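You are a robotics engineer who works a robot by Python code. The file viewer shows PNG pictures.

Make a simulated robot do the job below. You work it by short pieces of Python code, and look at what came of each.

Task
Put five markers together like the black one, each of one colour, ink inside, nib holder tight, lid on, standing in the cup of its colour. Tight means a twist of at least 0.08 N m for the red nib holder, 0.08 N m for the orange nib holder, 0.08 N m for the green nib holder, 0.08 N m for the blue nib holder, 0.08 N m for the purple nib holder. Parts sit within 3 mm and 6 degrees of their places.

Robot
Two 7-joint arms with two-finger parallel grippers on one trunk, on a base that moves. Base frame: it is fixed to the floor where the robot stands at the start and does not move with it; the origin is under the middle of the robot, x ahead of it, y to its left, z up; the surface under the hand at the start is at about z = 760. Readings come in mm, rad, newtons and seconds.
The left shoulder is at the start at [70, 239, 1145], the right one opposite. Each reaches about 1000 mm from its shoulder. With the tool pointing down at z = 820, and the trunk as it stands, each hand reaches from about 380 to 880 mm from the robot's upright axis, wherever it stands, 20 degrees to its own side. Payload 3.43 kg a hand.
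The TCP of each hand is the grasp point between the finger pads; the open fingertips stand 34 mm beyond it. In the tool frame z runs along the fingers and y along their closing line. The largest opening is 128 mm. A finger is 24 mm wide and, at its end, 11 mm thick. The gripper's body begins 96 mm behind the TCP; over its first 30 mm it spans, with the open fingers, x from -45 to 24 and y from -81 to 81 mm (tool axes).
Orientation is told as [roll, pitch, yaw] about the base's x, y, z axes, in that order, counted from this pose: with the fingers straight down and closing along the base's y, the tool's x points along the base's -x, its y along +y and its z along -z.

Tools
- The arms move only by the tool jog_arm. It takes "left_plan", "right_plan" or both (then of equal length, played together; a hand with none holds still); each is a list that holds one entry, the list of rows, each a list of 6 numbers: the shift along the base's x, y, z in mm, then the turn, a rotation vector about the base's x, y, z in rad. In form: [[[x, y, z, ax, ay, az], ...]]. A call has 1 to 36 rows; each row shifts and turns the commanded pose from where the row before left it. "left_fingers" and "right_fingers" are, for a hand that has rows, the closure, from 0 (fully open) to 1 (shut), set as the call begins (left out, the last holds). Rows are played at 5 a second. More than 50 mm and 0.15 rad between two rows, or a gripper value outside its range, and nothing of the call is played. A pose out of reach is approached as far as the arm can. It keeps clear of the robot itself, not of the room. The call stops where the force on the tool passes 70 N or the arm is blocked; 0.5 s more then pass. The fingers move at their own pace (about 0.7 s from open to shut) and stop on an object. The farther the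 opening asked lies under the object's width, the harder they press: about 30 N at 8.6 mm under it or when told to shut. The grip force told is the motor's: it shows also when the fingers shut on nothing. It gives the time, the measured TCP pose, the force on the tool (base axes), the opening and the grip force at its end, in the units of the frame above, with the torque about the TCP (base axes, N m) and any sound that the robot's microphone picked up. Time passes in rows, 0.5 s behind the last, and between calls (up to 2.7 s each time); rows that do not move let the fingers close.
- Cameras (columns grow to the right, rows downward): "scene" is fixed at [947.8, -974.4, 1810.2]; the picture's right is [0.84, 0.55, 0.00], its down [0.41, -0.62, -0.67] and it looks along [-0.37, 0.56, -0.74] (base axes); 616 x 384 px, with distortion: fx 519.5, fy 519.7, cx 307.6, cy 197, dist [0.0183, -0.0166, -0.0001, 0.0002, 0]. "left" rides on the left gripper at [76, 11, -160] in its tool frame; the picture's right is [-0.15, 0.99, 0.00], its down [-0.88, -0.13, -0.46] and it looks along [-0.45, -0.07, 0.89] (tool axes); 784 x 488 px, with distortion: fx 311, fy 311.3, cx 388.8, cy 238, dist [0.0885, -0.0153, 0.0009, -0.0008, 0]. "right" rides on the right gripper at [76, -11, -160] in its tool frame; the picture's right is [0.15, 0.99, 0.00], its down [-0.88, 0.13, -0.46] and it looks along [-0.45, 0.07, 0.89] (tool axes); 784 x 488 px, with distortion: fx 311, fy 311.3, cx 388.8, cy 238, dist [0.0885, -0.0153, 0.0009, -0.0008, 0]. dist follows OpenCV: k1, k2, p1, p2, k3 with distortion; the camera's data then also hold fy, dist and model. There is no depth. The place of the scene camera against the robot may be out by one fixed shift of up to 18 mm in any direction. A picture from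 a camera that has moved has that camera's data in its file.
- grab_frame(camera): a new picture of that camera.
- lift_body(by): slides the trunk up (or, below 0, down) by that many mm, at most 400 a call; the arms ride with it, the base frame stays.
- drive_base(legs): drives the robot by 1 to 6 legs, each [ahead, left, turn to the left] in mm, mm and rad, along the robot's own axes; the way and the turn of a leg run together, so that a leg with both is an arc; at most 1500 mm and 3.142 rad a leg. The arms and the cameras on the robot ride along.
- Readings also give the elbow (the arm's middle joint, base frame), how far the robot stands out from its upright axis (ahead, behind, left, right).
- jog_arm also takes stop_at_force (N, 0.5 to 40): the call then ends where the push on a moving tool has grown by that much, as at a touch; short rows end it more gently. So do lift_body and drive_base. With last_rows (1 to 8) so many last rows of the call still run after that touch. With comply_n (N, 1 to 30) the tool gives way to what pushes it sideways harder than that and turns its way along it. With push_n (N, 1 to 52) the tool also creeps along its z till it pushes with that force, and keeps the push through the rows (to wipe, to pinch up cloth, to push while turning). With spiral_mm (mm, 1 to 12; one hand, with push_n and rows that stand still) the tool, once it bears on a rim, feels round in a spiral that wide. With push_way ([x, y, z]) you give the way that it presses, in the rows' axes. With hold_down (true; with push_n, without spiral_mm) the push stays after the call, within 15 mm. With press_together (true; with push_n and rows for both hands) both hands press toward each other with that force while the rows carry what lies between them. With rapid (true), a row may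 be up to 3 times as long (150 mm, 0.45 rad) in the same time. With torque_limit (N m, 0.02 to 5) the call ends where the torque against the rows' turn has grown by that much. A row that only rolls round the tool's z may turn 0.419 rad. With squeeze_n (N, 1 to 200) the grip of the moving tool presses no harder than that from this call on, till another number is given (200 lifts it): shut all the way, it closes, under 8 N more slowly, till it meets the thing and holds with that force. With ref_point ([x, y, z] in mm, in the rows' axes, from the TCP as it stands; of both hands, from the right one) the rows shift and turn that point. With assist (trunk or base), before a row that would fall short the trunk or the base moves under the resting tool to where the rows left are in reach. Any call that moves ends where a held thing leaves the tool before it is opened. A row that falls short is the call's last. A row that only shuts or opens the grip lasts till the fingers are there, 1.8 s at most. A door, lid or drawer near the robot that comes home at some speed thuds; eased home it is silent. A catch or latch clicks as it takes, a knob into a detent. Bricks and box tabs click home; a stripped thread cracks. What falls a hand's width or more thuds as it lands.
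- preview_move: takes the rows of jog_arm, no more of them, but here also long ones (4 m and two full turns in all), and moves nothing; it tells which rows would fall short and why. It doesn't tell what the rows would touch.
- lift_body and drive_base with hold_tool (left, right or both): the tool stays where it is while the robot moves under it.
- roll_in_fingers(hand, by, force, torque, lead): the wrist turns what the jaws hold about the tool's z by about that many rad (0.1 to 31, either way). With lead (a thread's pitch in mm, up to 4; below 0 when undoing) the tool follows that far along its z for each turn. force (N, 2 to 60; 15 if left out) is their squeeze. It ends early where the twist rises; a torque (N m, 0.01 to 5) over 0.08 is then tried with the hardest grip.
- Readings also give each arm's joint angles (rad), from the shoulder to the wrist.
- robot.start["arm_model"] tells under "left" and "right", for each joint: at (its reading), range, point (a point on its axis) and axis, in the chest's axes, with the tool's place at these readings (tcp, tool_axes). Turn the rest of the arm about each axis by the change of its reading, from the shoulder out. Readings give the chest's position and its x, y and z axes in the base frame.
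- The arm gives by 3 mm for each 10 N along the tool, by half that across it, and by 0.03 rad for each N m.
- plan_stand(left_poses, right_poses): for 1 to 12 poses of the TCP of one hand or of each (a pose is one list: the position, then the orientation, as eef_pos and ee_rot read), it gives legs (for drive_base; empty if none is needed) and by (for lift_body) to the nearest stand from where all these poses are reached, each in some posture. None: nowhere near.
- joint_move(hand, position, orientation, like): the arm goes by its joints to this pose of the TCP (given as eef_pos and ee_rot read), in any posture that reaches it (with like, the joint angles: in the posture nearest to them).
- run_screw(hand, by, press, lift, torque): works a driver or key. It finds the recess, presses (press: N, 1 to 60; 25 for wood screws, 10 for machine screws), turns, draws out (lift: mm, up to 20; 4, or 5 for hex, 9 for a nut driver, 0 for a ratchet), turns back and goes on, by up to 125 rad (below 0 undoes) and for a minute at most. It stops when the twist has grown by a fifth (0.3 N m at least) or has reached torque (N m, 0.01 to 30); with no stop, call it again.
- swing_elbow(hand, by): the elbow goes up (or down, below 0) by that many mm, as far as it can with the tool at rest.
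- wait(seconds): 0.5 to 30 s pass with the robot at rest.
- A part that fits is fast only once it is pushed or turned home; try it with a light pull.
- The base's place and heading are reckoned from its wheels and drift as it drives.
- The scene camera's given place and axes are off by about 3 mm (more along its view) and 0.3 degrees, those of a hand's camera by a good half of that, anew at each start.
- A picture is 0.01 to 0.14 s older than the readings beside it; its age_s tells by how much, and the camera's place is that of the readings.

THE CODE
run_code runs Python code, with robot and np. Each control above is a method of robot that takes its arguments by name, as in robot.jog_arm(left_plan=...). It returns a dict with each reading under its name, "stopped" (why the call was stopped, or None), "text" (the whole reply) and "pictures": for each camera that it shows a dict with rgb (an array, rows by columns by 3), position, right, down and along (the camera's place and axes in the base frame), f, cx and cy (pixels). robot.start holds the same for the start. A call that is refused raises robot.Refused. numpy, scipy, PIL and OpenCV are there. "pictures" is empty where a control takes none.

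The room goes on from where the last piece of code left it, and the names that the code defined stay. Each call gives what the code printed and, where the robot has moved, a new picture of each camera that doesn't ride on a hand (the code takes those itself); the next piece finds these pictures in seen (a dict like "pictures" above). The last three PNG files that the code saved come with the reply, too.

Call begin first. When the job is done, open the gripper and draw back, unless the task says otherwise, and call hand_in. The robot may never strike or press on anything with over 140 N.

Request:
begin()

```text
The code runs in /workdir/runs/start0.
t: 0.0
left_eef_pos: [520.6, 30.3, 1076.4]
left_ee_rot: [0.001, 0.0, 0.0]
left_wrist_force: [0.6, -0.1, 0.3]
left_wrist_torque: [0.0, 0.02, 0.0]
left_grip_width: 128.1
left_gripper_force: 0.0
left_joint angles: [1.696, 0.332, -1.26, 1.836, -1.358, 1.874, -1.585]
left_elbow: [478.5, 349.5, 1208.4]
right_eef_pos: [432.5, -346.2, 1119.0]
right_ee_rot: [0.002, 0.002, 0.0]
right_wrist_force: [-0.2, -0.1, 0.1]
right_wrist_torque: [-0.01, 0.01, 0.03]
right_grip_width: 128.1
right_gripper_force: 0.0
right_joint angles: [-0.321, 2.208, 0.609, 2.15, -0.956, 1.408, -2.316]
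right_elbow: [179.4, -572.4, 1390.5]
trunk travel left (down, up): [-625.0, 315.0]
robot x, y, heading: [-1.2, 0.5, -0.001]
stands out: [581.0, 299.0, 419.0, 662.0]
chest position: [5.0, -2.0, 1144.1]
chest axes: [[1.0, 0.0, -0.0036], [0.0, 1.0, 0.0012], [0.0036, -0.0012, 1.0]]
at 0 s; pictures: scene
```

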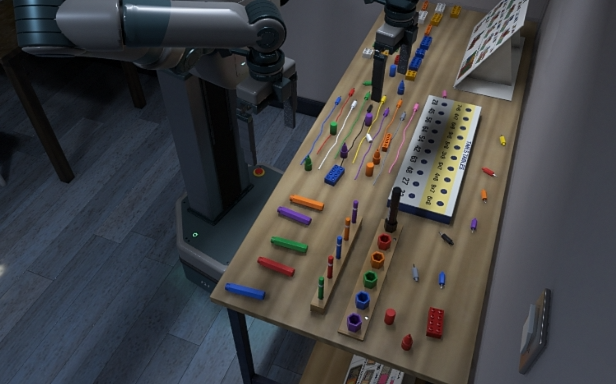

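```python
from PIL import Image
import cv2
print(robot.start.keys())
def save(p,name,scale=1):
    im=Image.fromarray(p['rgb'])
    if scale!=1: im=im.resize((int(im.width*scale),int(im.height*scale)),Image.LANCZOS)
    im.save(name)
P={}
for c in ['scene','left','right']:
    r=robot.grab_frame(camera=c)
    P[c]=r['pictures'][c]
    print({k:v for k,v in P[c].items() if k!='rgb'})
    save(P[c],c+'.png',2.5 if c=='scene' else 2)
print(r['text'])
print(robot.start['arm_model'])
```

```text
dict_keys(['stopped', 'text', 't', 'left_eef_pos', 'left_ee_rot', 'left_wrist_force', 'left_wrist_torque', 'left_grip_width', 'left_gripper_force', 'left_joint angles', 'left_elbow', 'right_eef_pos', 'right_ee_rot', 'right_wrist_force', 'right_wrist_torque', 'right_grip_width', 'right_gripper_force', 'right_joint angles', 'right_elbow', 'trunk travel left (down, up)', 'robot x, y, heading', 'stands out', 'chest position', 'chest axes', 'pictures', 'arm_model'])
{'position': array([ 947.8, -974.4, 1810.2]), 'right': array([0.8353, 0.5498, 0.    ]), 'down': array([ 0.4059, -0.6167, -0.6745]), 'along': array([-0.3708,  0.5634, -0.7383]), 'f': 519.5, 'cx': 307.6, 'cy': 197.0, 'fy': 519.7, 'dist': array([ 0.0183, -0.0166, -0.0001,  0.0002,  0.    ]), 'model': 'radial', 'age_s': 0.038}
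{'position': array([ 443.4,   39.7, 1236.2]), 'right': array([ 1.459e-01,  9.893e-01, -1.000e-04]), 'down': array([ 0.8814, -0.13  ,  0.4542]), 'along': array([ 0.4493, -0.0663, -0.891 ]), 'f': 311.0, 'cx': 388.8, 'cy': 238.0, 'fy': 311.3, 'dist': array([ 0.0885, -0.0153,  0.0009, -0.0008,  0.    ]), 'model': 'radial', 'age_s': 0.019}
{'position': array([ 355.7, -356.3, 1278.8]), 'right': array([-0.1469,  0.9892,  0.0015]), 'down': array([0.881 , 0.1302, 0.4547]), 'along': array([ 0.4496,  0.0681, -0.8906]), 'f': 311.0, 'cx': 388.8, 'cy': 238.0, 'fy': 311.3, 'dist': array([ 0.0885, -0.0153,  0.0009, -0.0008,  0.    ]), 'model': 'radial', 'age_s': 0.029}
taken
{'left': {'at': [1.69681, 0.33126, -1.25978, 1.83644, -1.35734, 1.87466, -1.58511], 'range': [[-1.15192, 2.96706], [-0.40143, 2.56563], [-2.56563, 2.56563], [0.03491, 2.51327], [-2.86234, 2.86234], [-2.00713, 2.00713], [-3.00197, 3.00197]], 'point': [[65.9, 164.7, 0.4], [65.9, 240.8, 0.3], [186.5, 282.6, 16.0], [476.4, 350.8, 63.7], [509.5, 250.6, 102.9], [512.2, 32.3, 171.7], [512.6, 32.2, 116.7]], 'axis': [[0.0, -1.0, 0.0012], [-0.1291, 0.0012, 0.9916], [-0.9377, -0.3253, -0.1217], [0.2216, -0.2906, -0.9308], [-0.0119, 0.9537, -0.3006], [0.9999, 0.0144, 0.0061], [-0.0061, 0.0014, 1.0]], 'slides': [False, False, False, False, False, False, False], 'tcp': [513.7, 32.0, -64.3], 'tool_axes': [[-1.0, -0.0001, -0.0061], [-0.0001, 1.0, -0.0014], [0.0061, -0.0014, -1.0]]}, 'right': {'at': [-0.32114, 2.20784, 0.60964, 2.15025, -0.95731, 1.40831, -2.31658], 'range': [[-1.15192, 2.96706], [-0.40143, 2.56563], [-2.56563, 2.56563], [0.03491, 2.51327], [-2.86234, 2.86234], [-2.00713, 2.00713], [-3.00197, 3.00197]], 'point': [[65.9, -161.9, 0.8], [65.9, -238.1, 0.9], [89.8, -341.3, 73.6], [175.6, -571.0, 249.2], [269.4, -508.8,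 250.9], [422.8, -342.9, 214.5], [423.1, -342.9, 159.5]], 'axis': [[0.0, -1.0, 0.0012], [-0.95, 0.0004, 0.3123], [0.1858, -0.8032, 0.566], [-0.3381, 0.4886, 0.8043], [0.6702, 0.725, -0.1586], [-0.7348, 0.6782, -0.005], [0.0059, -0.0011, -1.0]], 'slides': [False, False, False, False, False, False, False], 'tcp': [424.2, -343.1, -21.5], 'tool_axes': [[-1.0, -0.0004, -0.0059], [-0.0004, 1.0, -0.0011], [0.0059, -0.0011, -1.0]]}}
at 0 s; pictures: scene.png, left.png, right.png
```

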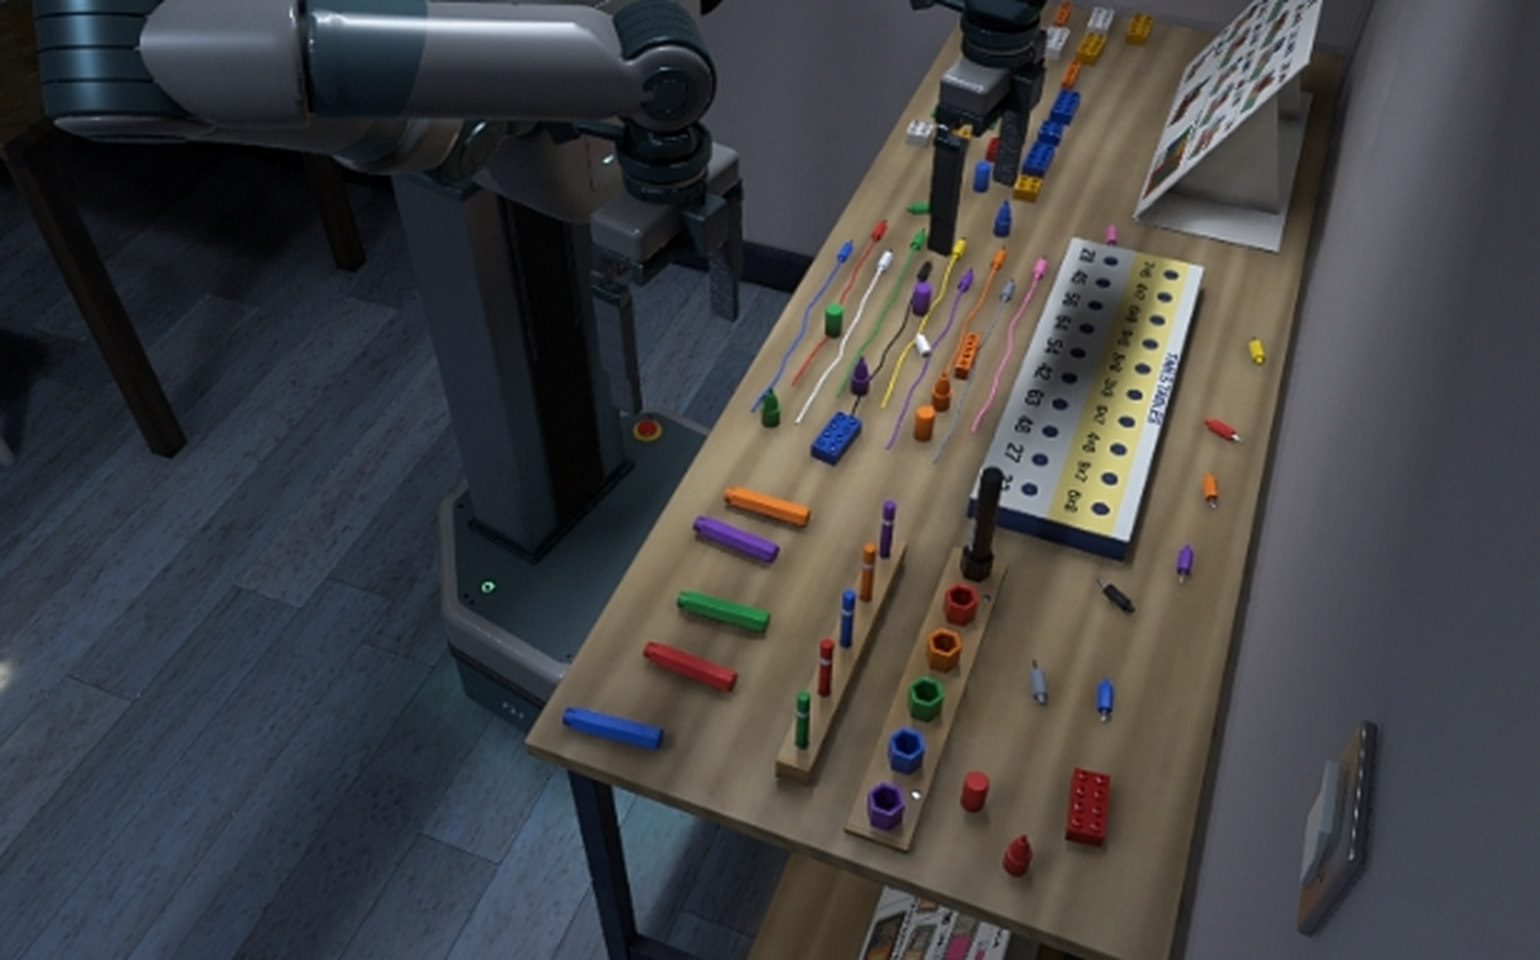

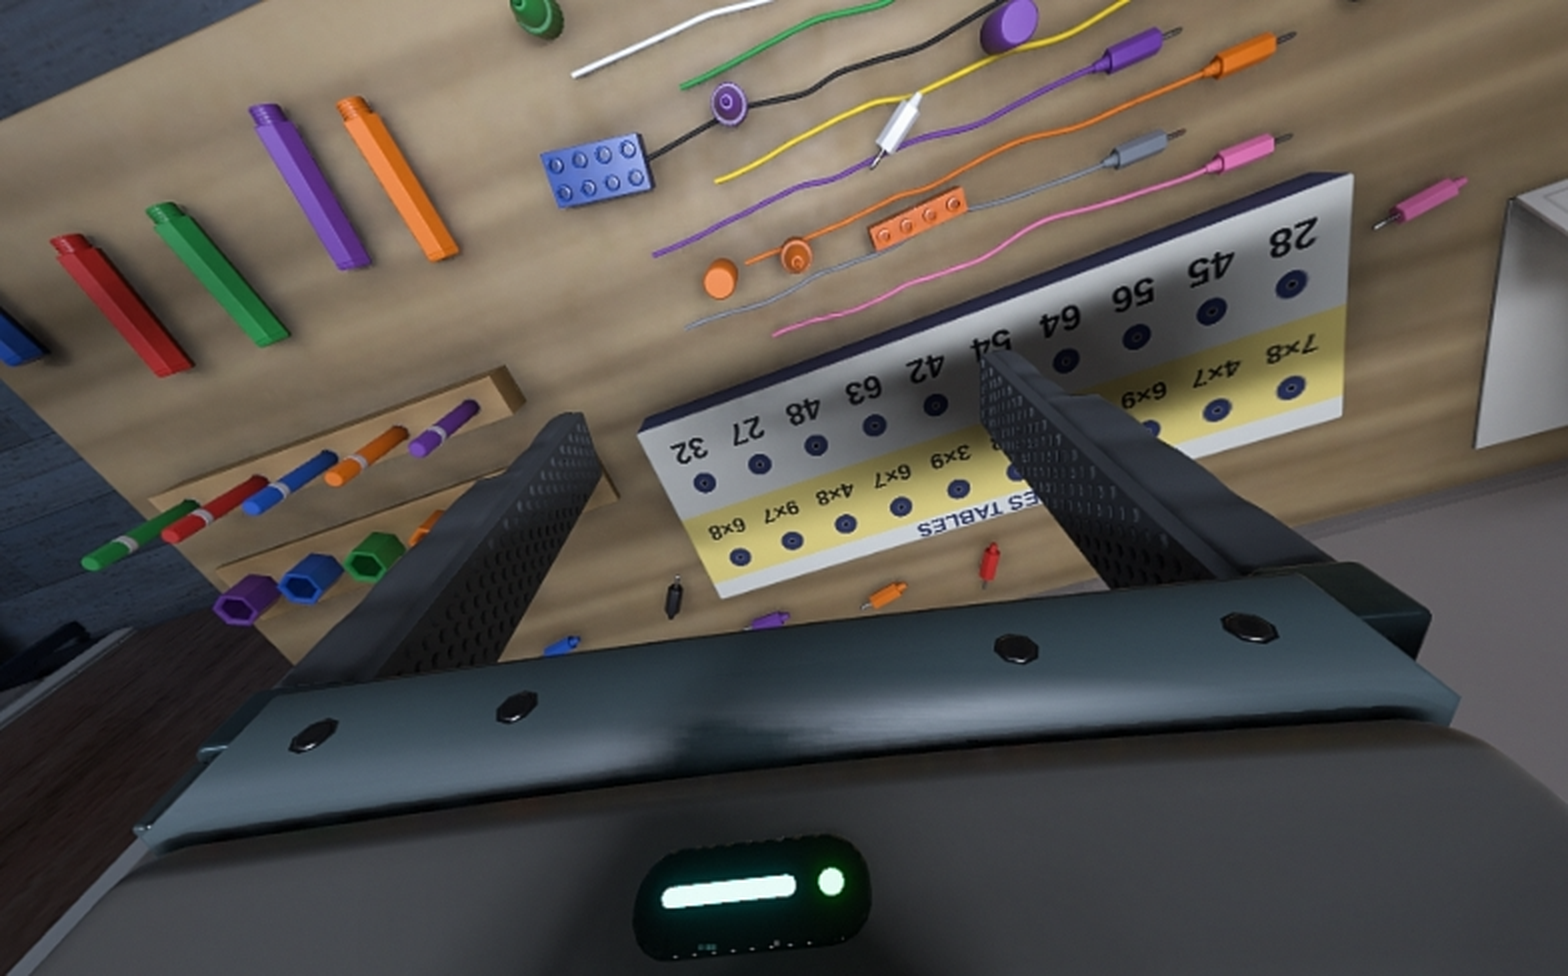

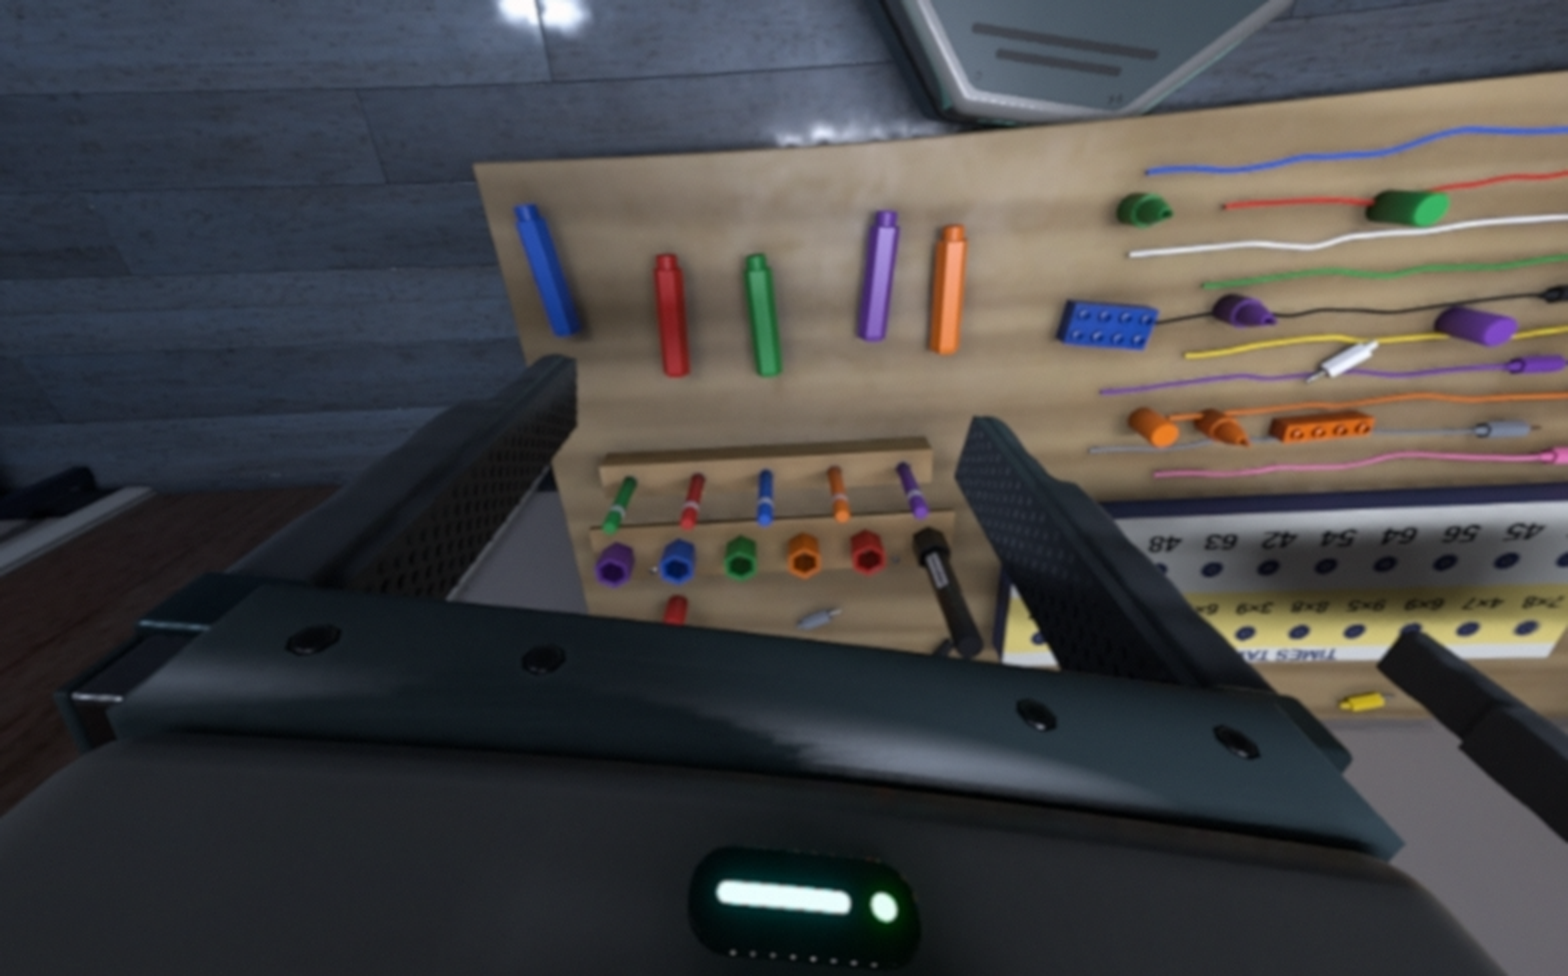

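```python
import json
from scipy.spatial.transform import Rotation as Rot
np.set_printoptions(precision=3,suppress=True,linewidth=160)
def Kof(p): return np.array([[p['f'],0,p['cx']],[0,p.get('fy',p['f']),p['cy']],[0,0,1.]])
def Rof(p): return np.array([p['right'],p['down'],p['along']])
def ray(p,uv):
    u=cv2.undistortPointsIter(np.array([[uv]],float),Kof(p),np.array(p['dist'],float),None,None,(3,50,1e-9))[0,0]
    d=Rof(p).T@np.array([u[0],u[1],1.]); return np.array(p['position'],float),d/np.linalg.norm(d)
def onz(p,uv,z):
    o,d=ray(p,uv); return o+d*(z-o[2])/d[2]
def proj(p,X):
    X=np.atleast_2d(np.array(X,float)); c=(X-np.array(p['position']))@Rof(p).T
    x=c[:,0]/c[:,2]; y=c[:,1]/c[:,2]; k1,k2,p1,p2,k3=p['dist']; r2=x*x+y*y
    f=1+k1*r2+k2*r2*r2+k3*r2**3
    xd=x*f+2*p1*x*y+p2*(r2+2*x*x); yd=y*f+p1*(r2+2*y*y)+2*p2*x*y
    return np.stack([p['f']*xd+p['cx'],p.get('fy',p['f'])*yd+p['cy']],1)
def tri(*obs):
    A=np.zeros((3,3));b=np.zeros(3);rs=[]
    for p,uv in obs:
        o,d=ray(p,uv);M=np.eye(3)-np.outer(d,d);A+=M;b+=M@o;rs.append((o,M))
    X=np.linalg.solve(A,b); return X,[round(float(np.linalg.norm(M@(X-o))),2) for o,M in rs]
L=P['left'];R=P['right'];S=P['scene']
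h=lambda a,b,s=2:((a+.5)/s-.5,(b+.5)/s-.5)
print('purple barrel ends',tri((L,h(265,106)),(R,h(886,213))),tri((L,h(355,265)),(R,h(873,338))))
print('orange lid top',tri((L,h(720,279)),(R,h(1160,431))))
print('purple lid top',tri((L,h(1015,20)),(R,h(1498,330))))
print('purple nib top',tri((L,h(729,101)),(R,h(1272,320))))
print('orange nib top',tri((L,h(797,264)),(R,h(1247,441))))
print('ink purple top',tri((L,h(418,448)),(R,h(920,512))))
print('ink green top',tri((L,h(91,564)),(R,h(610,526))))
print('cup purple top',tri((L,h(237,607)),(R,h(613,570))))
print('cup green top',tri((L,h(367,562)),(R,h(740,565))))
print('black top',tri((S,h(992,473,2.5)),(R,h(968,645))))
print('wire end',tri((L,h(575,76)),(R,h(1131,256))),tri((L,h(776,335)),(R,h(1156,475))))
for n,uv in dict(bluelid=(982,188),bluenib=(1002,230),greenlid=(834,332),greennib=(770,420),redlid=(974,803),rednib=(1016,867),corner=(527,745),c2=(1170,958),c3=(1345,58),c4=(960,22)).items():
    print(n,onz(S,h(*uv,2.5),760))
```

```text
purple barrel ends (array([ 381.453, -269.685,  769.16 ]), [1.4, 1.4]) (array([ 473.892, -259.296,  771.879]), [0.67, 0.67])
orange lid top (array([513.287, -11.174, 788.854]), [1.27, 1.27])
purple lid top (array([402.995, 178.827, 798.001]), [1.33, 1.33])
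purple nib top (array([414.749,  15.211, 807.347]), [0.69, 0.69])
orange nib top (array([506.925,  42.792, 809.334]), [0.04, 0.04])
ink purple top (array([ 577.947, -212.503,  864.706]), [0.95, 0.95])
ink green top (array([ 626.494, -446.788,  865.995]), [1.02, 1.02])
cup purple top (array([ 719.673, -457.778,  795.748]), [0.48, 0.48])
cup green top (array([ 696.209, -340.843,  794.437]), [1.27, 1.27])
black top (array([ 660.206, -162.812,  917.69 ]), [4.9, 4.9])
wire end (array([387.267, -78.935, 767.707]), [0.95, 0.95]) (array([562.724,  20.443, 764.477]), [0.99, 0.99])
bluelid [350.845 469.944 760.   ]
bluenib [417.715 397.814 760.   ]
greenlid [338.406  95.817 760.   ]
greennib [357.637 -77.175 760.   ]
redlid [ 780.736 -386.833  760.   ]
rednib [ 839.384 -421.823  760.   ]
corner [ 406.053 -561.769  760.   ]
c2 [ 980.491 -424.652  760.   ]
c3 [ 665.801 1095.085  760.   ]
c4 [107.226 867.351 760.   ]
at 0 s; pictures: none, as the robot has not moved
```

```python
for n,uv in dict(leg1=(168,452),leg2=(350,266),base1=(452,650),base2=(475,700),base3=(540,735)).items():
    print(n,onz(S,h(*uv,2.5),0))
print('table leg top',onz(S,h(590,778,2.5),735), onz(S,h(620,940,2.5),350))
for uv in [(476,165),(1565,75),(1000,128),(585,612)]:
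    print('edge',onz(R,h(*uv),760))
for uv in [(955,112),(1130,118),(1280,10),(900,5)]:
    print('base',onz(R,h(*uv),200),onz(R,h(*uv),250))
for uv in [(150,492),(0,555),(450,600),(550,492),(90,470)]:
    print('floor',onz(R,h(*uv),0))
R0=np.diag([-1.,1,-1])
def rpy2R(rpy): return Rot.from_euler('xyz',rpy).as_matrix()@R0
def R2rpy(Rm): return Rot.from_matrix(Rm@R0).as_euler('xyz')
ST=dict(robot.start)
def upd(r):
    for k,v in r.items():
        if k not in('pictures',): ST[k]=v
    return r
def pose(hd): return np.array(ST[hd+'_eef_pos'],float),rpy2R(ST[hd+'_ee_rot'])
print(ST['left_eef_pos'],ST['left_ee_rot'],type(ST['left_eef_pos']))
print(r.keys())
```

```text
leg1 [-995.158 -143.98     0.   ]
leg2 [-1126.378   465.689     0.   ]
base1 [-214.014 -190.961   -0.   ]
base2 [-113.345 -244.896    0.   ]
base3 [  19.363 -237.482   -0.   ]
table leg top [ 465.489 -546.786  735.   ] [ 454.46  -540.033  350.   ]
edge [ 399.073 -570.113  760.   ]
edge [249.769 150.352 760.   ]
edge [ 319.578 -201.32   760.   ]
edge [ 802.806 -491.652  760.   ]
base [ 269.901 -105.28   200.   ] [ 273.877 -116.914  250.   ]
base [246.342 146.994 200.   ] [251.411 123.668 250.   ]
base [108.675 288.254 200.   ] [120.124 258.381 250.   ]
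base [ 163.073 -215.091  200.   ] [ 172.001 -221.635  250.   ]
floor [ 1237.784 -1608.308     0.   ]
floor [ 1448.993 -1952.548     0.   ]
floor [ 1461.788 -1016.531     0.   ]
floor [1117.717 -773.443    0.   ]
floor [ 1198.249 -1707.664     0.   ]
[520.6, 30.3, 1076.4] [0.001, 0.0, 0.0] <class 'list'>
dict_keys(['stopped', 'text', 'taken', 'pictures'])
at 0 s; pictures: none, as the robot has not moved
```

```python
r=upd(robot.drive_base(legs=[[-20,0,0],[0,0,0.206],[0,-450,0]]))
print(r['text'])
def shot(c):
    return robot.grab_frame(camera=c)['pictures'][c]
L=shot('left');R=shot('right')
save(L,'left.png',2);save(R,'right.png',2)
```

```text
t: 3.7
left_eef_pos: [575.2, -304.5, 1076.8]
left_ee_rot: [0.005, 0.004, 0.208]
left_wrist_force: [0.6, -0.1, 1.2]
left_wrist_torque: [0.02, -0.03, 0.01]
left_grip_width: 128.1
left_gripper_force: 0.0
left_joint angles: [1.696, 0.335, -1.258, 1.838, -1.356, 1.876, -1.587]
left_elbow: [468.6, 5.3, 1207.8]
right_eef_pos: [565.1, -690.7, 1118.0]
right_ee_rot: [0.005, 0.003, 0.208]
right_wrist_force: [0.4, -1.2, 0.1]
right_wrist_torque: [0.06, 0.03, -0.01]
right_grip_width: 128.1
right_gripper_force: 0.0
right_joint angles: [-0.323, 2.211, 0.613, 2.15, -0.953, 1.407, -2.314]
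right_elbow: [365.2, -962.4, 1392.4]
trunk travel left (down, up): [-625.0, 315.0]
robot x, y, heading: [69.5, -439.9, 0.212]
stands out: [581.0, 299.0, 417.0, 665.0]
chest position: [75.1, -442.9, 1145.3]
chest axes: [[0.9786, 0.2057, -0.0035], [-0.2057, 0.9786, 0.0045], [0.0044, -0.0037, 1.0]]
at 4 s; pictures: scene, left.png, right.png
```

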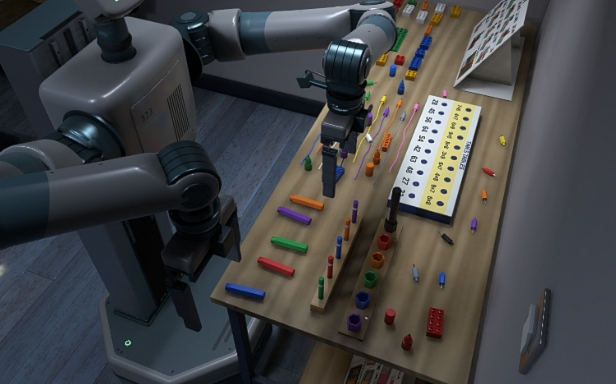

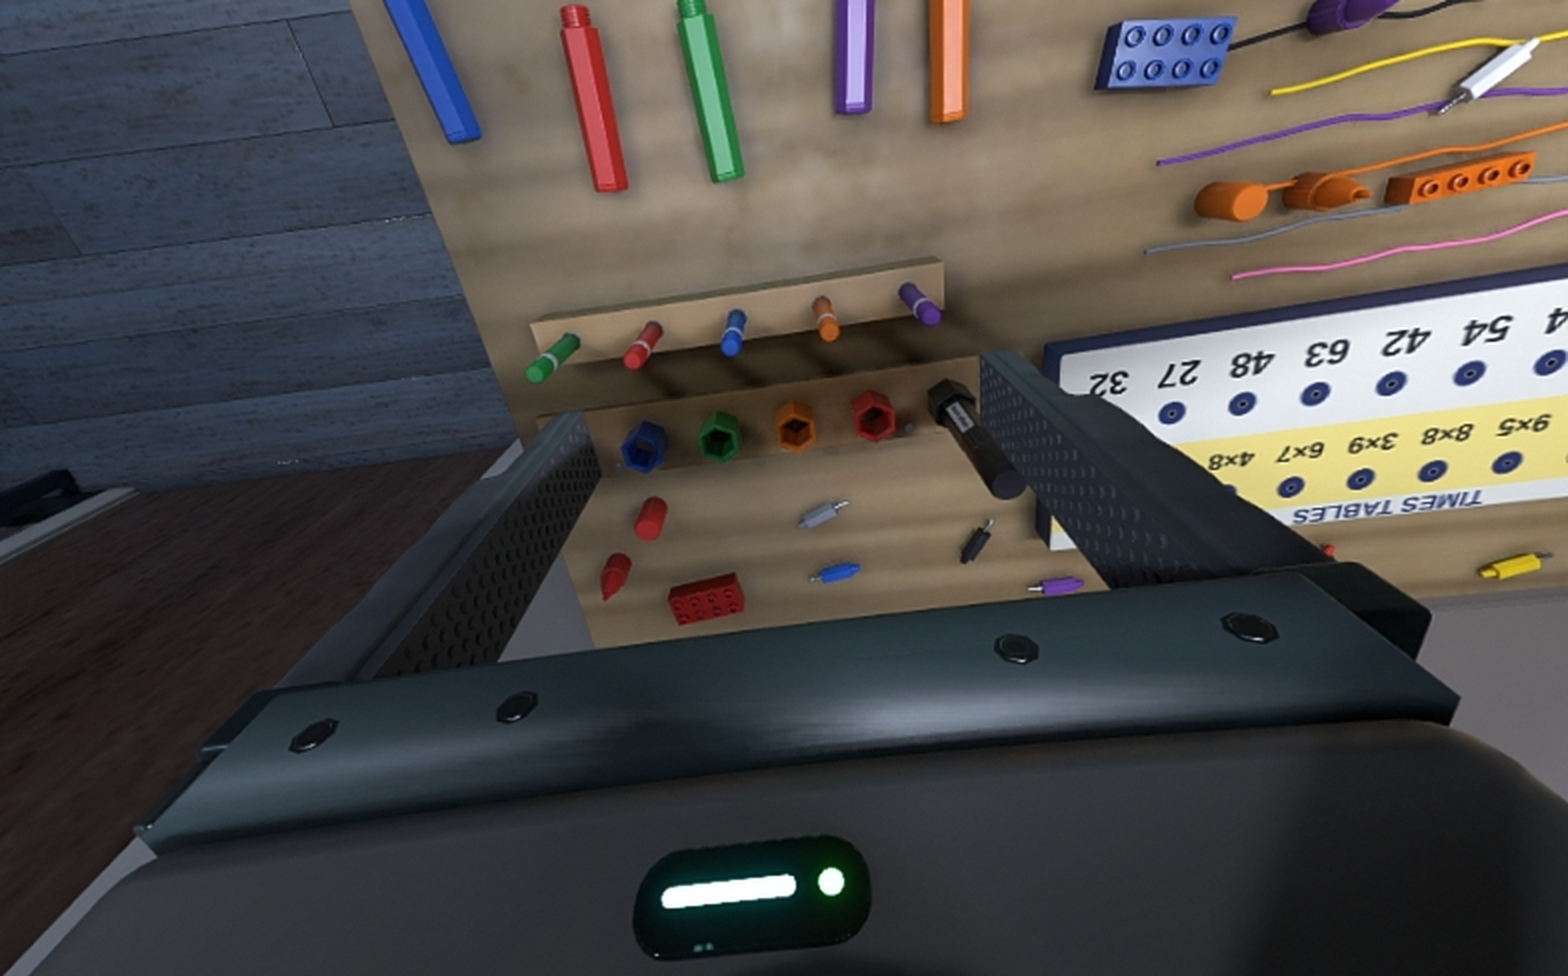

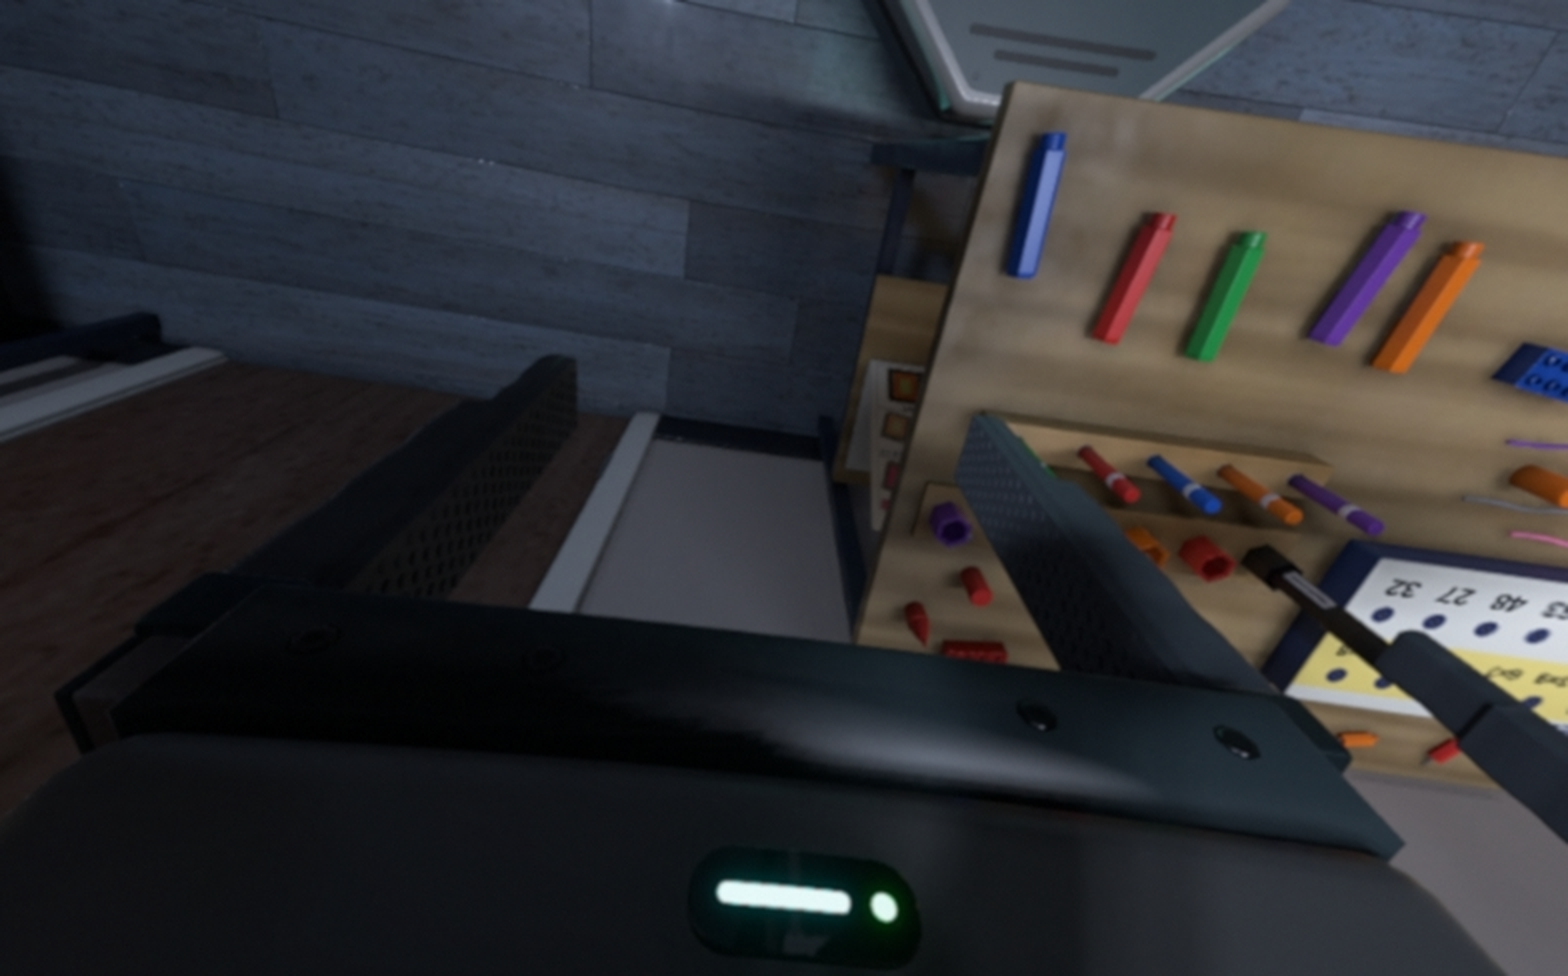

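```python
TY=0.206
TW=Rot.from_euler('z',TY).as_matrix()   # table frame -> base frame
def pose(hd): return TW.T@np.array(ST[hd+'_eef_pos'],float),TW.T@rpy2R(ST[hd+'_ee_rot'])
def force(hd): return TW.T@np.array(ST[hd+'_wrist_force'],float)
def torque(hd): return TW.T@np.array(ST[hd+'_wrist_torque'],float)
def conv(p):
    q=dict(p)
    for k in('position','right','down','along'): q[k]=TW.T@np.array(p[k],float)
    return q
def shot(c):
    q=conv(robot.grab_frame(camera=c)['pictures'][c]); q['cam']=c
    if c!='scene': q['tcp'],q['Rt']=pose(c)
    return q
def ori(yaw=0,tilt=0,roll=0):
    return Rot.from_euler('z',yaw,degrees=True).as_matrix()@Rot.from_euler('y',-tilt,degrees=True).as_matrix()@Rot.from_euler('x',roll,degrees=True).as_matrix()@R0
def rows_between(p0,Ra,p1,Rb,v=35,w=0.12,nmin=1,ease=True):
    d=np.array(p1,float)-p0; rv=Rot.from_matrix(Rb@Ra.T).as_rotvec()
    n=int(max(nmin,np.ceil(np.linalg.norm(d)/v),np.ceil(np.linalg.norm(rv)/w)))
    fr=np.ones(n)
    if ease and n>=2: fr=np.r_[0.5,np.ones(n-1),0.5]
    fr=fr/fr.sum()
    return [list(map(float,np.r_[TW@d*f,TW@rv*f])) for f in fr]
def brief(hd,r=None):
    p,Rm=pose(hd)
    e=np.degrees(Rot.from_matrix(Rm@R0).as_euler('xyz'))
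    s=f"{hd} t={ST['t']} p={p.round(1)} rpy={e.round(2)} F={force(hd).round(1)} T={torque(hd).round(3)} w={ST[hd+'_grip_width']} gf={ST[hd+'_gripper_force']}"
    if r is not None:
        if r.get('stopped'): s+=' STOPPED: '+str(r['stopped'])
        extra={k:v for k,v in r.items() if k not in robot.start and k not in('pictures',)}
        if extra: s+=' '+str(extra)
    print(s)
def jog(hd,rows,fingers=None,quiet=False,**kw):
    r=None
    for i in range(0,len(rows),36):
        a={hd+'_plan':[rows[i:i+36]]}
        if fingers is not None: a[hd+'_fingers']=float(fingers)
        r=upd(robot.jog_arm(**a,**kw))
        if r.get('stopped'): break
    if not quiet or r.get('stopped'): brief(hd,r)
    return r
def go(hd,p1=None,Rb=None,fingers=None,v=35,w=0.12,hold=0,quiet=False,**kw):
    p0,Ra=pose(hd)
    if p1 is None:p1=p0
    if Rb is None:Rb=Ra
    rows=rows_between(p0,Ra,p1,Rb,v,w)+[[0.]*6]*hold
    return jog(hd,rows,fingers,quiet,**kw)
def prev(hd,*wps):
    p0,Ra=pose(hd);rows=[]
    for p1,Rb in wps:
        p1=np.array(p1,float)
        rows.append(list(map(float,np.r_[TW@(p1-p0),TW@Rot.from_matrix(Rb@Ra.T).as_rotvec()])));p0,Ra=p1,Rb
    r=robot.preview_move(**{hd+'_plan':[rows]}); return r['text']
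brief('left');brief('right')
print(prev('left',([600,-450,960],ori(0,0))))
r=go('left',[600,-450,960],ori(0,0))
print(r['text'],r['pictures'].keys())
A1=shot('left');save(A1,'a.png',2)
```

```text
left t=3.7 p=[ 500.8 -415.7 1076.8] rpy=[0.29 0.23 0.11] F=[ 0.6 -0.2  1.2] T=[ 0.013 -0.033  0.01 ] w=128.1 gf=0.0
right t=3.7 p=[ 411.9 -791.7 1118. ] rpy=[0.29 0.17 0.11] F=[ 0.1 -1.3  0.1] T=[ 0.065  0.017 -0.01 ] w=128.1 gf=0.0
every row is in reach
left t=6.2 p=[ 599.3 -445.9  959. ] rpy=[-0.06  0.    0.17] F=[ 0.8  0.3 -0.4] T=[-0.02   0.004 -0.03 ] w=128.1 gf=0.0 {"left joints allow a turn about the tool's z of": [1.047, -4.887]}
t: 6.2
left_eef_pos: [677.8, -313.9, 959.0]
left_ee_rot: [-0.001, 0.0, 0.209]
left_wrist_force: [0.7, 0.5, -0.4]
left_wrist_torque: [-0.02, 0.0, -0.03]
left_grip_width: 128.1
left_gripper_force: 0.0
left_joint angles: [1.614, 0.244, -1.497, 1.538, -1.534, 1.653, -1.845]
left_elbow: [491.3, -29.7, 1168.5]
right_eef_pos: [564.3, -688.0, 1119.0]
right_ee_rot: [0.001, 0.002, 0.208]
right_wrist_force: [0.9, 1.5, 0.1]
right_wrist_torque: [0.0, -0.04, 0.0]
right_grip_width: 128.1
right_gripper_force: 0.1
right_joint angles: [-0.323, 2.206, 0.609, 2.154, -0.958, 1.405, -2.314]
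right_elbow: [366.5, -964.2, 1395.5]
left joints allow a turn about the tool's z of: [1.047, -4.887]
trunk travel left (down, up): [-625.0, 315.0]
robot x, y, heading: [69.4, -439.6, 0.212]
stands out: [668.0, 299.0, 378.0, 662.0]
chest position: [74.5, -439.0, 1146.5]
chest axes: [[0.9786, 0.2055, -0.0037], [-0.2055, 0.9786, 0.0013], [0.0039, -0.0005, 1.0]] dict_keys([])
at 6 s; pictures: scene, a.png
```

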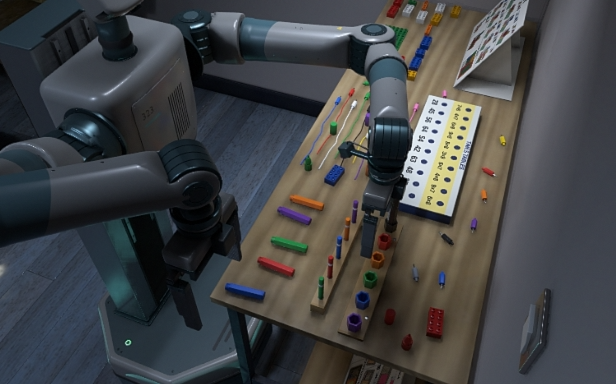

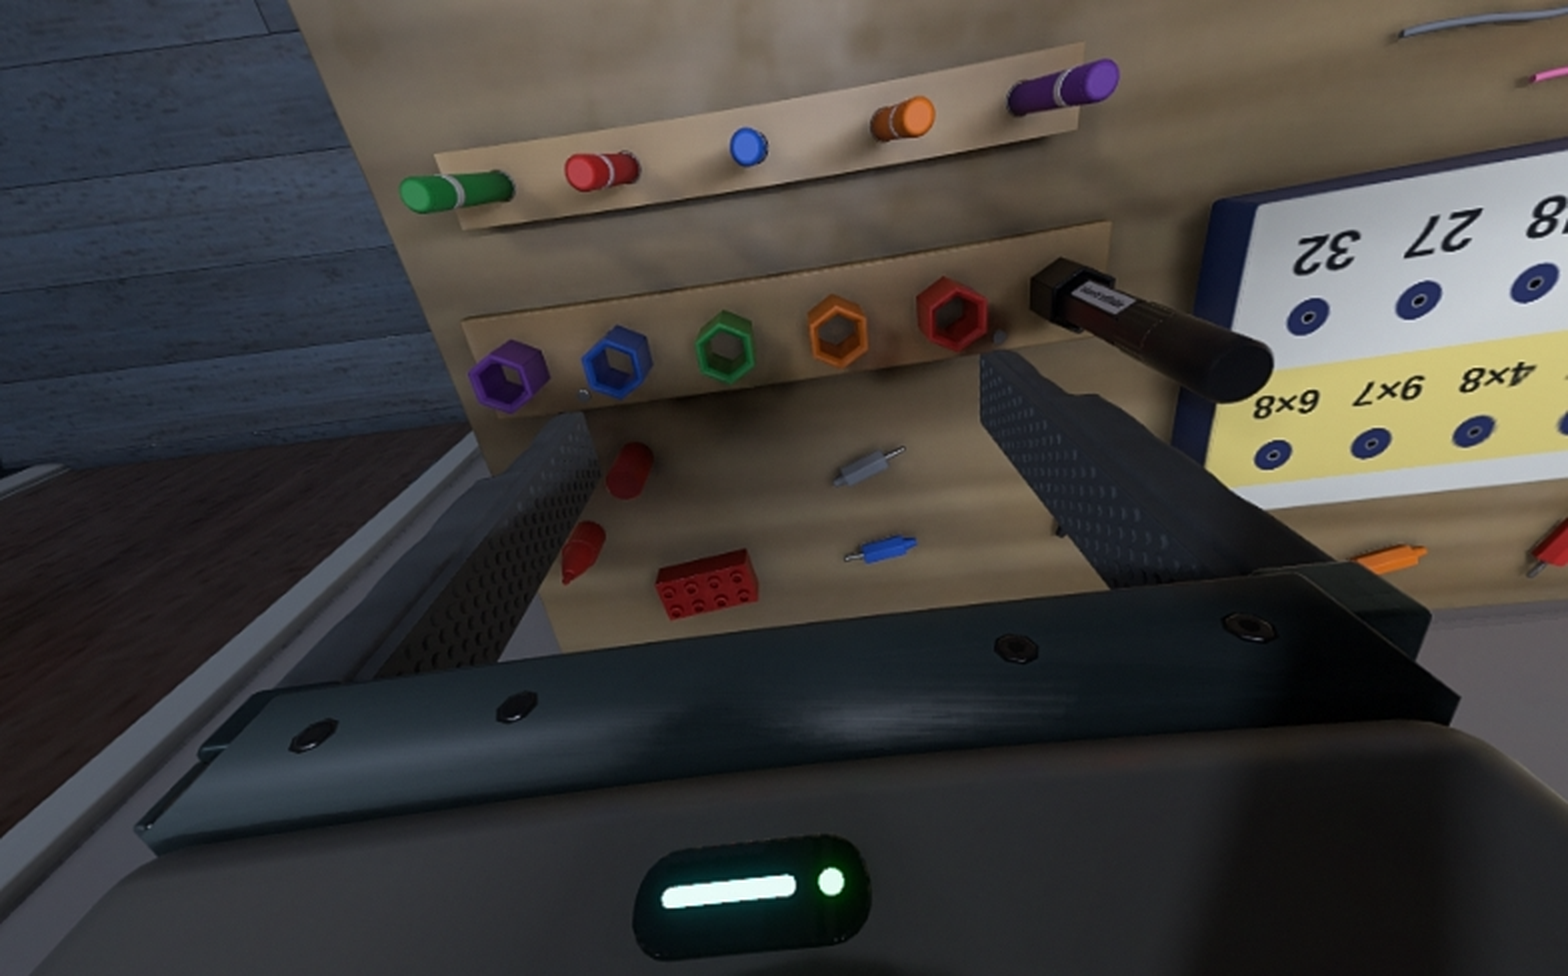

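```python
def settle(hd,p1,Rb,tol=0.3,n=3,**kw):
    for i in range(n):
        p0,Ra=pose(hd)
        if np.linalg.norm(p0-np.array(p1))<tol and np.linalg.norm(Rot.from_matrix(Rb@Ra.T).as_rotvec())<0.002: break
        r=go(hd,p1,Rb,hold=1,quiet=True,**kw)
        if r.get('stopped'): break
def still(t=0.6):
    return upd(robot.wait(seconds=t))
views=[]
still();brief('left');views.append(shot('left'))
for yaw in (60,120,180):
    r=go('left',[600,-460,975],ori(yaw,0),hold=2);still();brief('left');views.append(shot('left'))
for i,v in enumerate(views[1:]): save(v,f'v{i}.png',2)
```

```text
left t=6.8 p=[ 599.  -446.   959.2] rpy=[0.   0.   0.17] F=[-0.9  0.3 -0.7] T=[ 0.02  -0.004 -0.01 ] w=128.1 gf=0.2
left t=9.4 p=[ 600.6 -462.1  976.4] rpy=[ 0.   -0.17 59.76] F=[-0.8 -0.   0.2] T=[0.024 0.015 0.   ] w=128.1 gf=0.1 {'left_mean force': [0.14, -0.15, -0.09], 'right_mean force': [0.18, 0.14, -0.1], "left joints allow a turn about the tool's z of": [2.094, -3.84]}
left t=10.0 p=[ 600.6 -461.8  976.3] rpy=[-0.11 -0.17 59.64] F=[-0.1  0.1  0.6] T=[ 0.004  0.02  -0.03 ] w=128.1 gf=0.0
left t=12.5 p=[ 598.  -458.8  975.2] rpy=[  0.17  -0.17 120.03] F=[ 0.2 -0.8 -0.3] T=[ 0.023 -0.036  0.01 ] w=128.1 gf=0.0 {'left_mean force': [-0.07, 0.15, -0.1], 'right_mean force': [-0.07, -0.56, 0.13], "left joints allow a turn about the tool's z of": [3.142, -2.793]}
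left t=13.1 p=[ 598.1 -458.7  975. ] rpy=[  0.17  -0.17 120.03] F=[0.2 0.2 0.5] T=[-0.013  0.033 -0.03 ] w=128.1 gf=0.1
left t=15.7 p=[ 599.7 -461.2  975.3] rpy=[  -0.29    0.34 -179.79] F=[0.1 0.3 0. ] T=[-0.036 -0.023  0.01 ] w=128.1 gf=0.0 {'left_mean force': [-0.14, -0.46, -0.31], 'right_mean force': [0.34, -0.14, 0.11], "left joints allow a turn about the tool's z of": [4.189, -1.745]}
left t=16.3 p=[ 599.6 -461.1  975.3] rpy=[  -0.29    0.34 -179.91] F=[0.5 0.7 0.6] T=[0.   0.   0.02] w=128.1 gf=0.1
at 16 s; pictures: scene, v0.png, v1.png, v2.png
```

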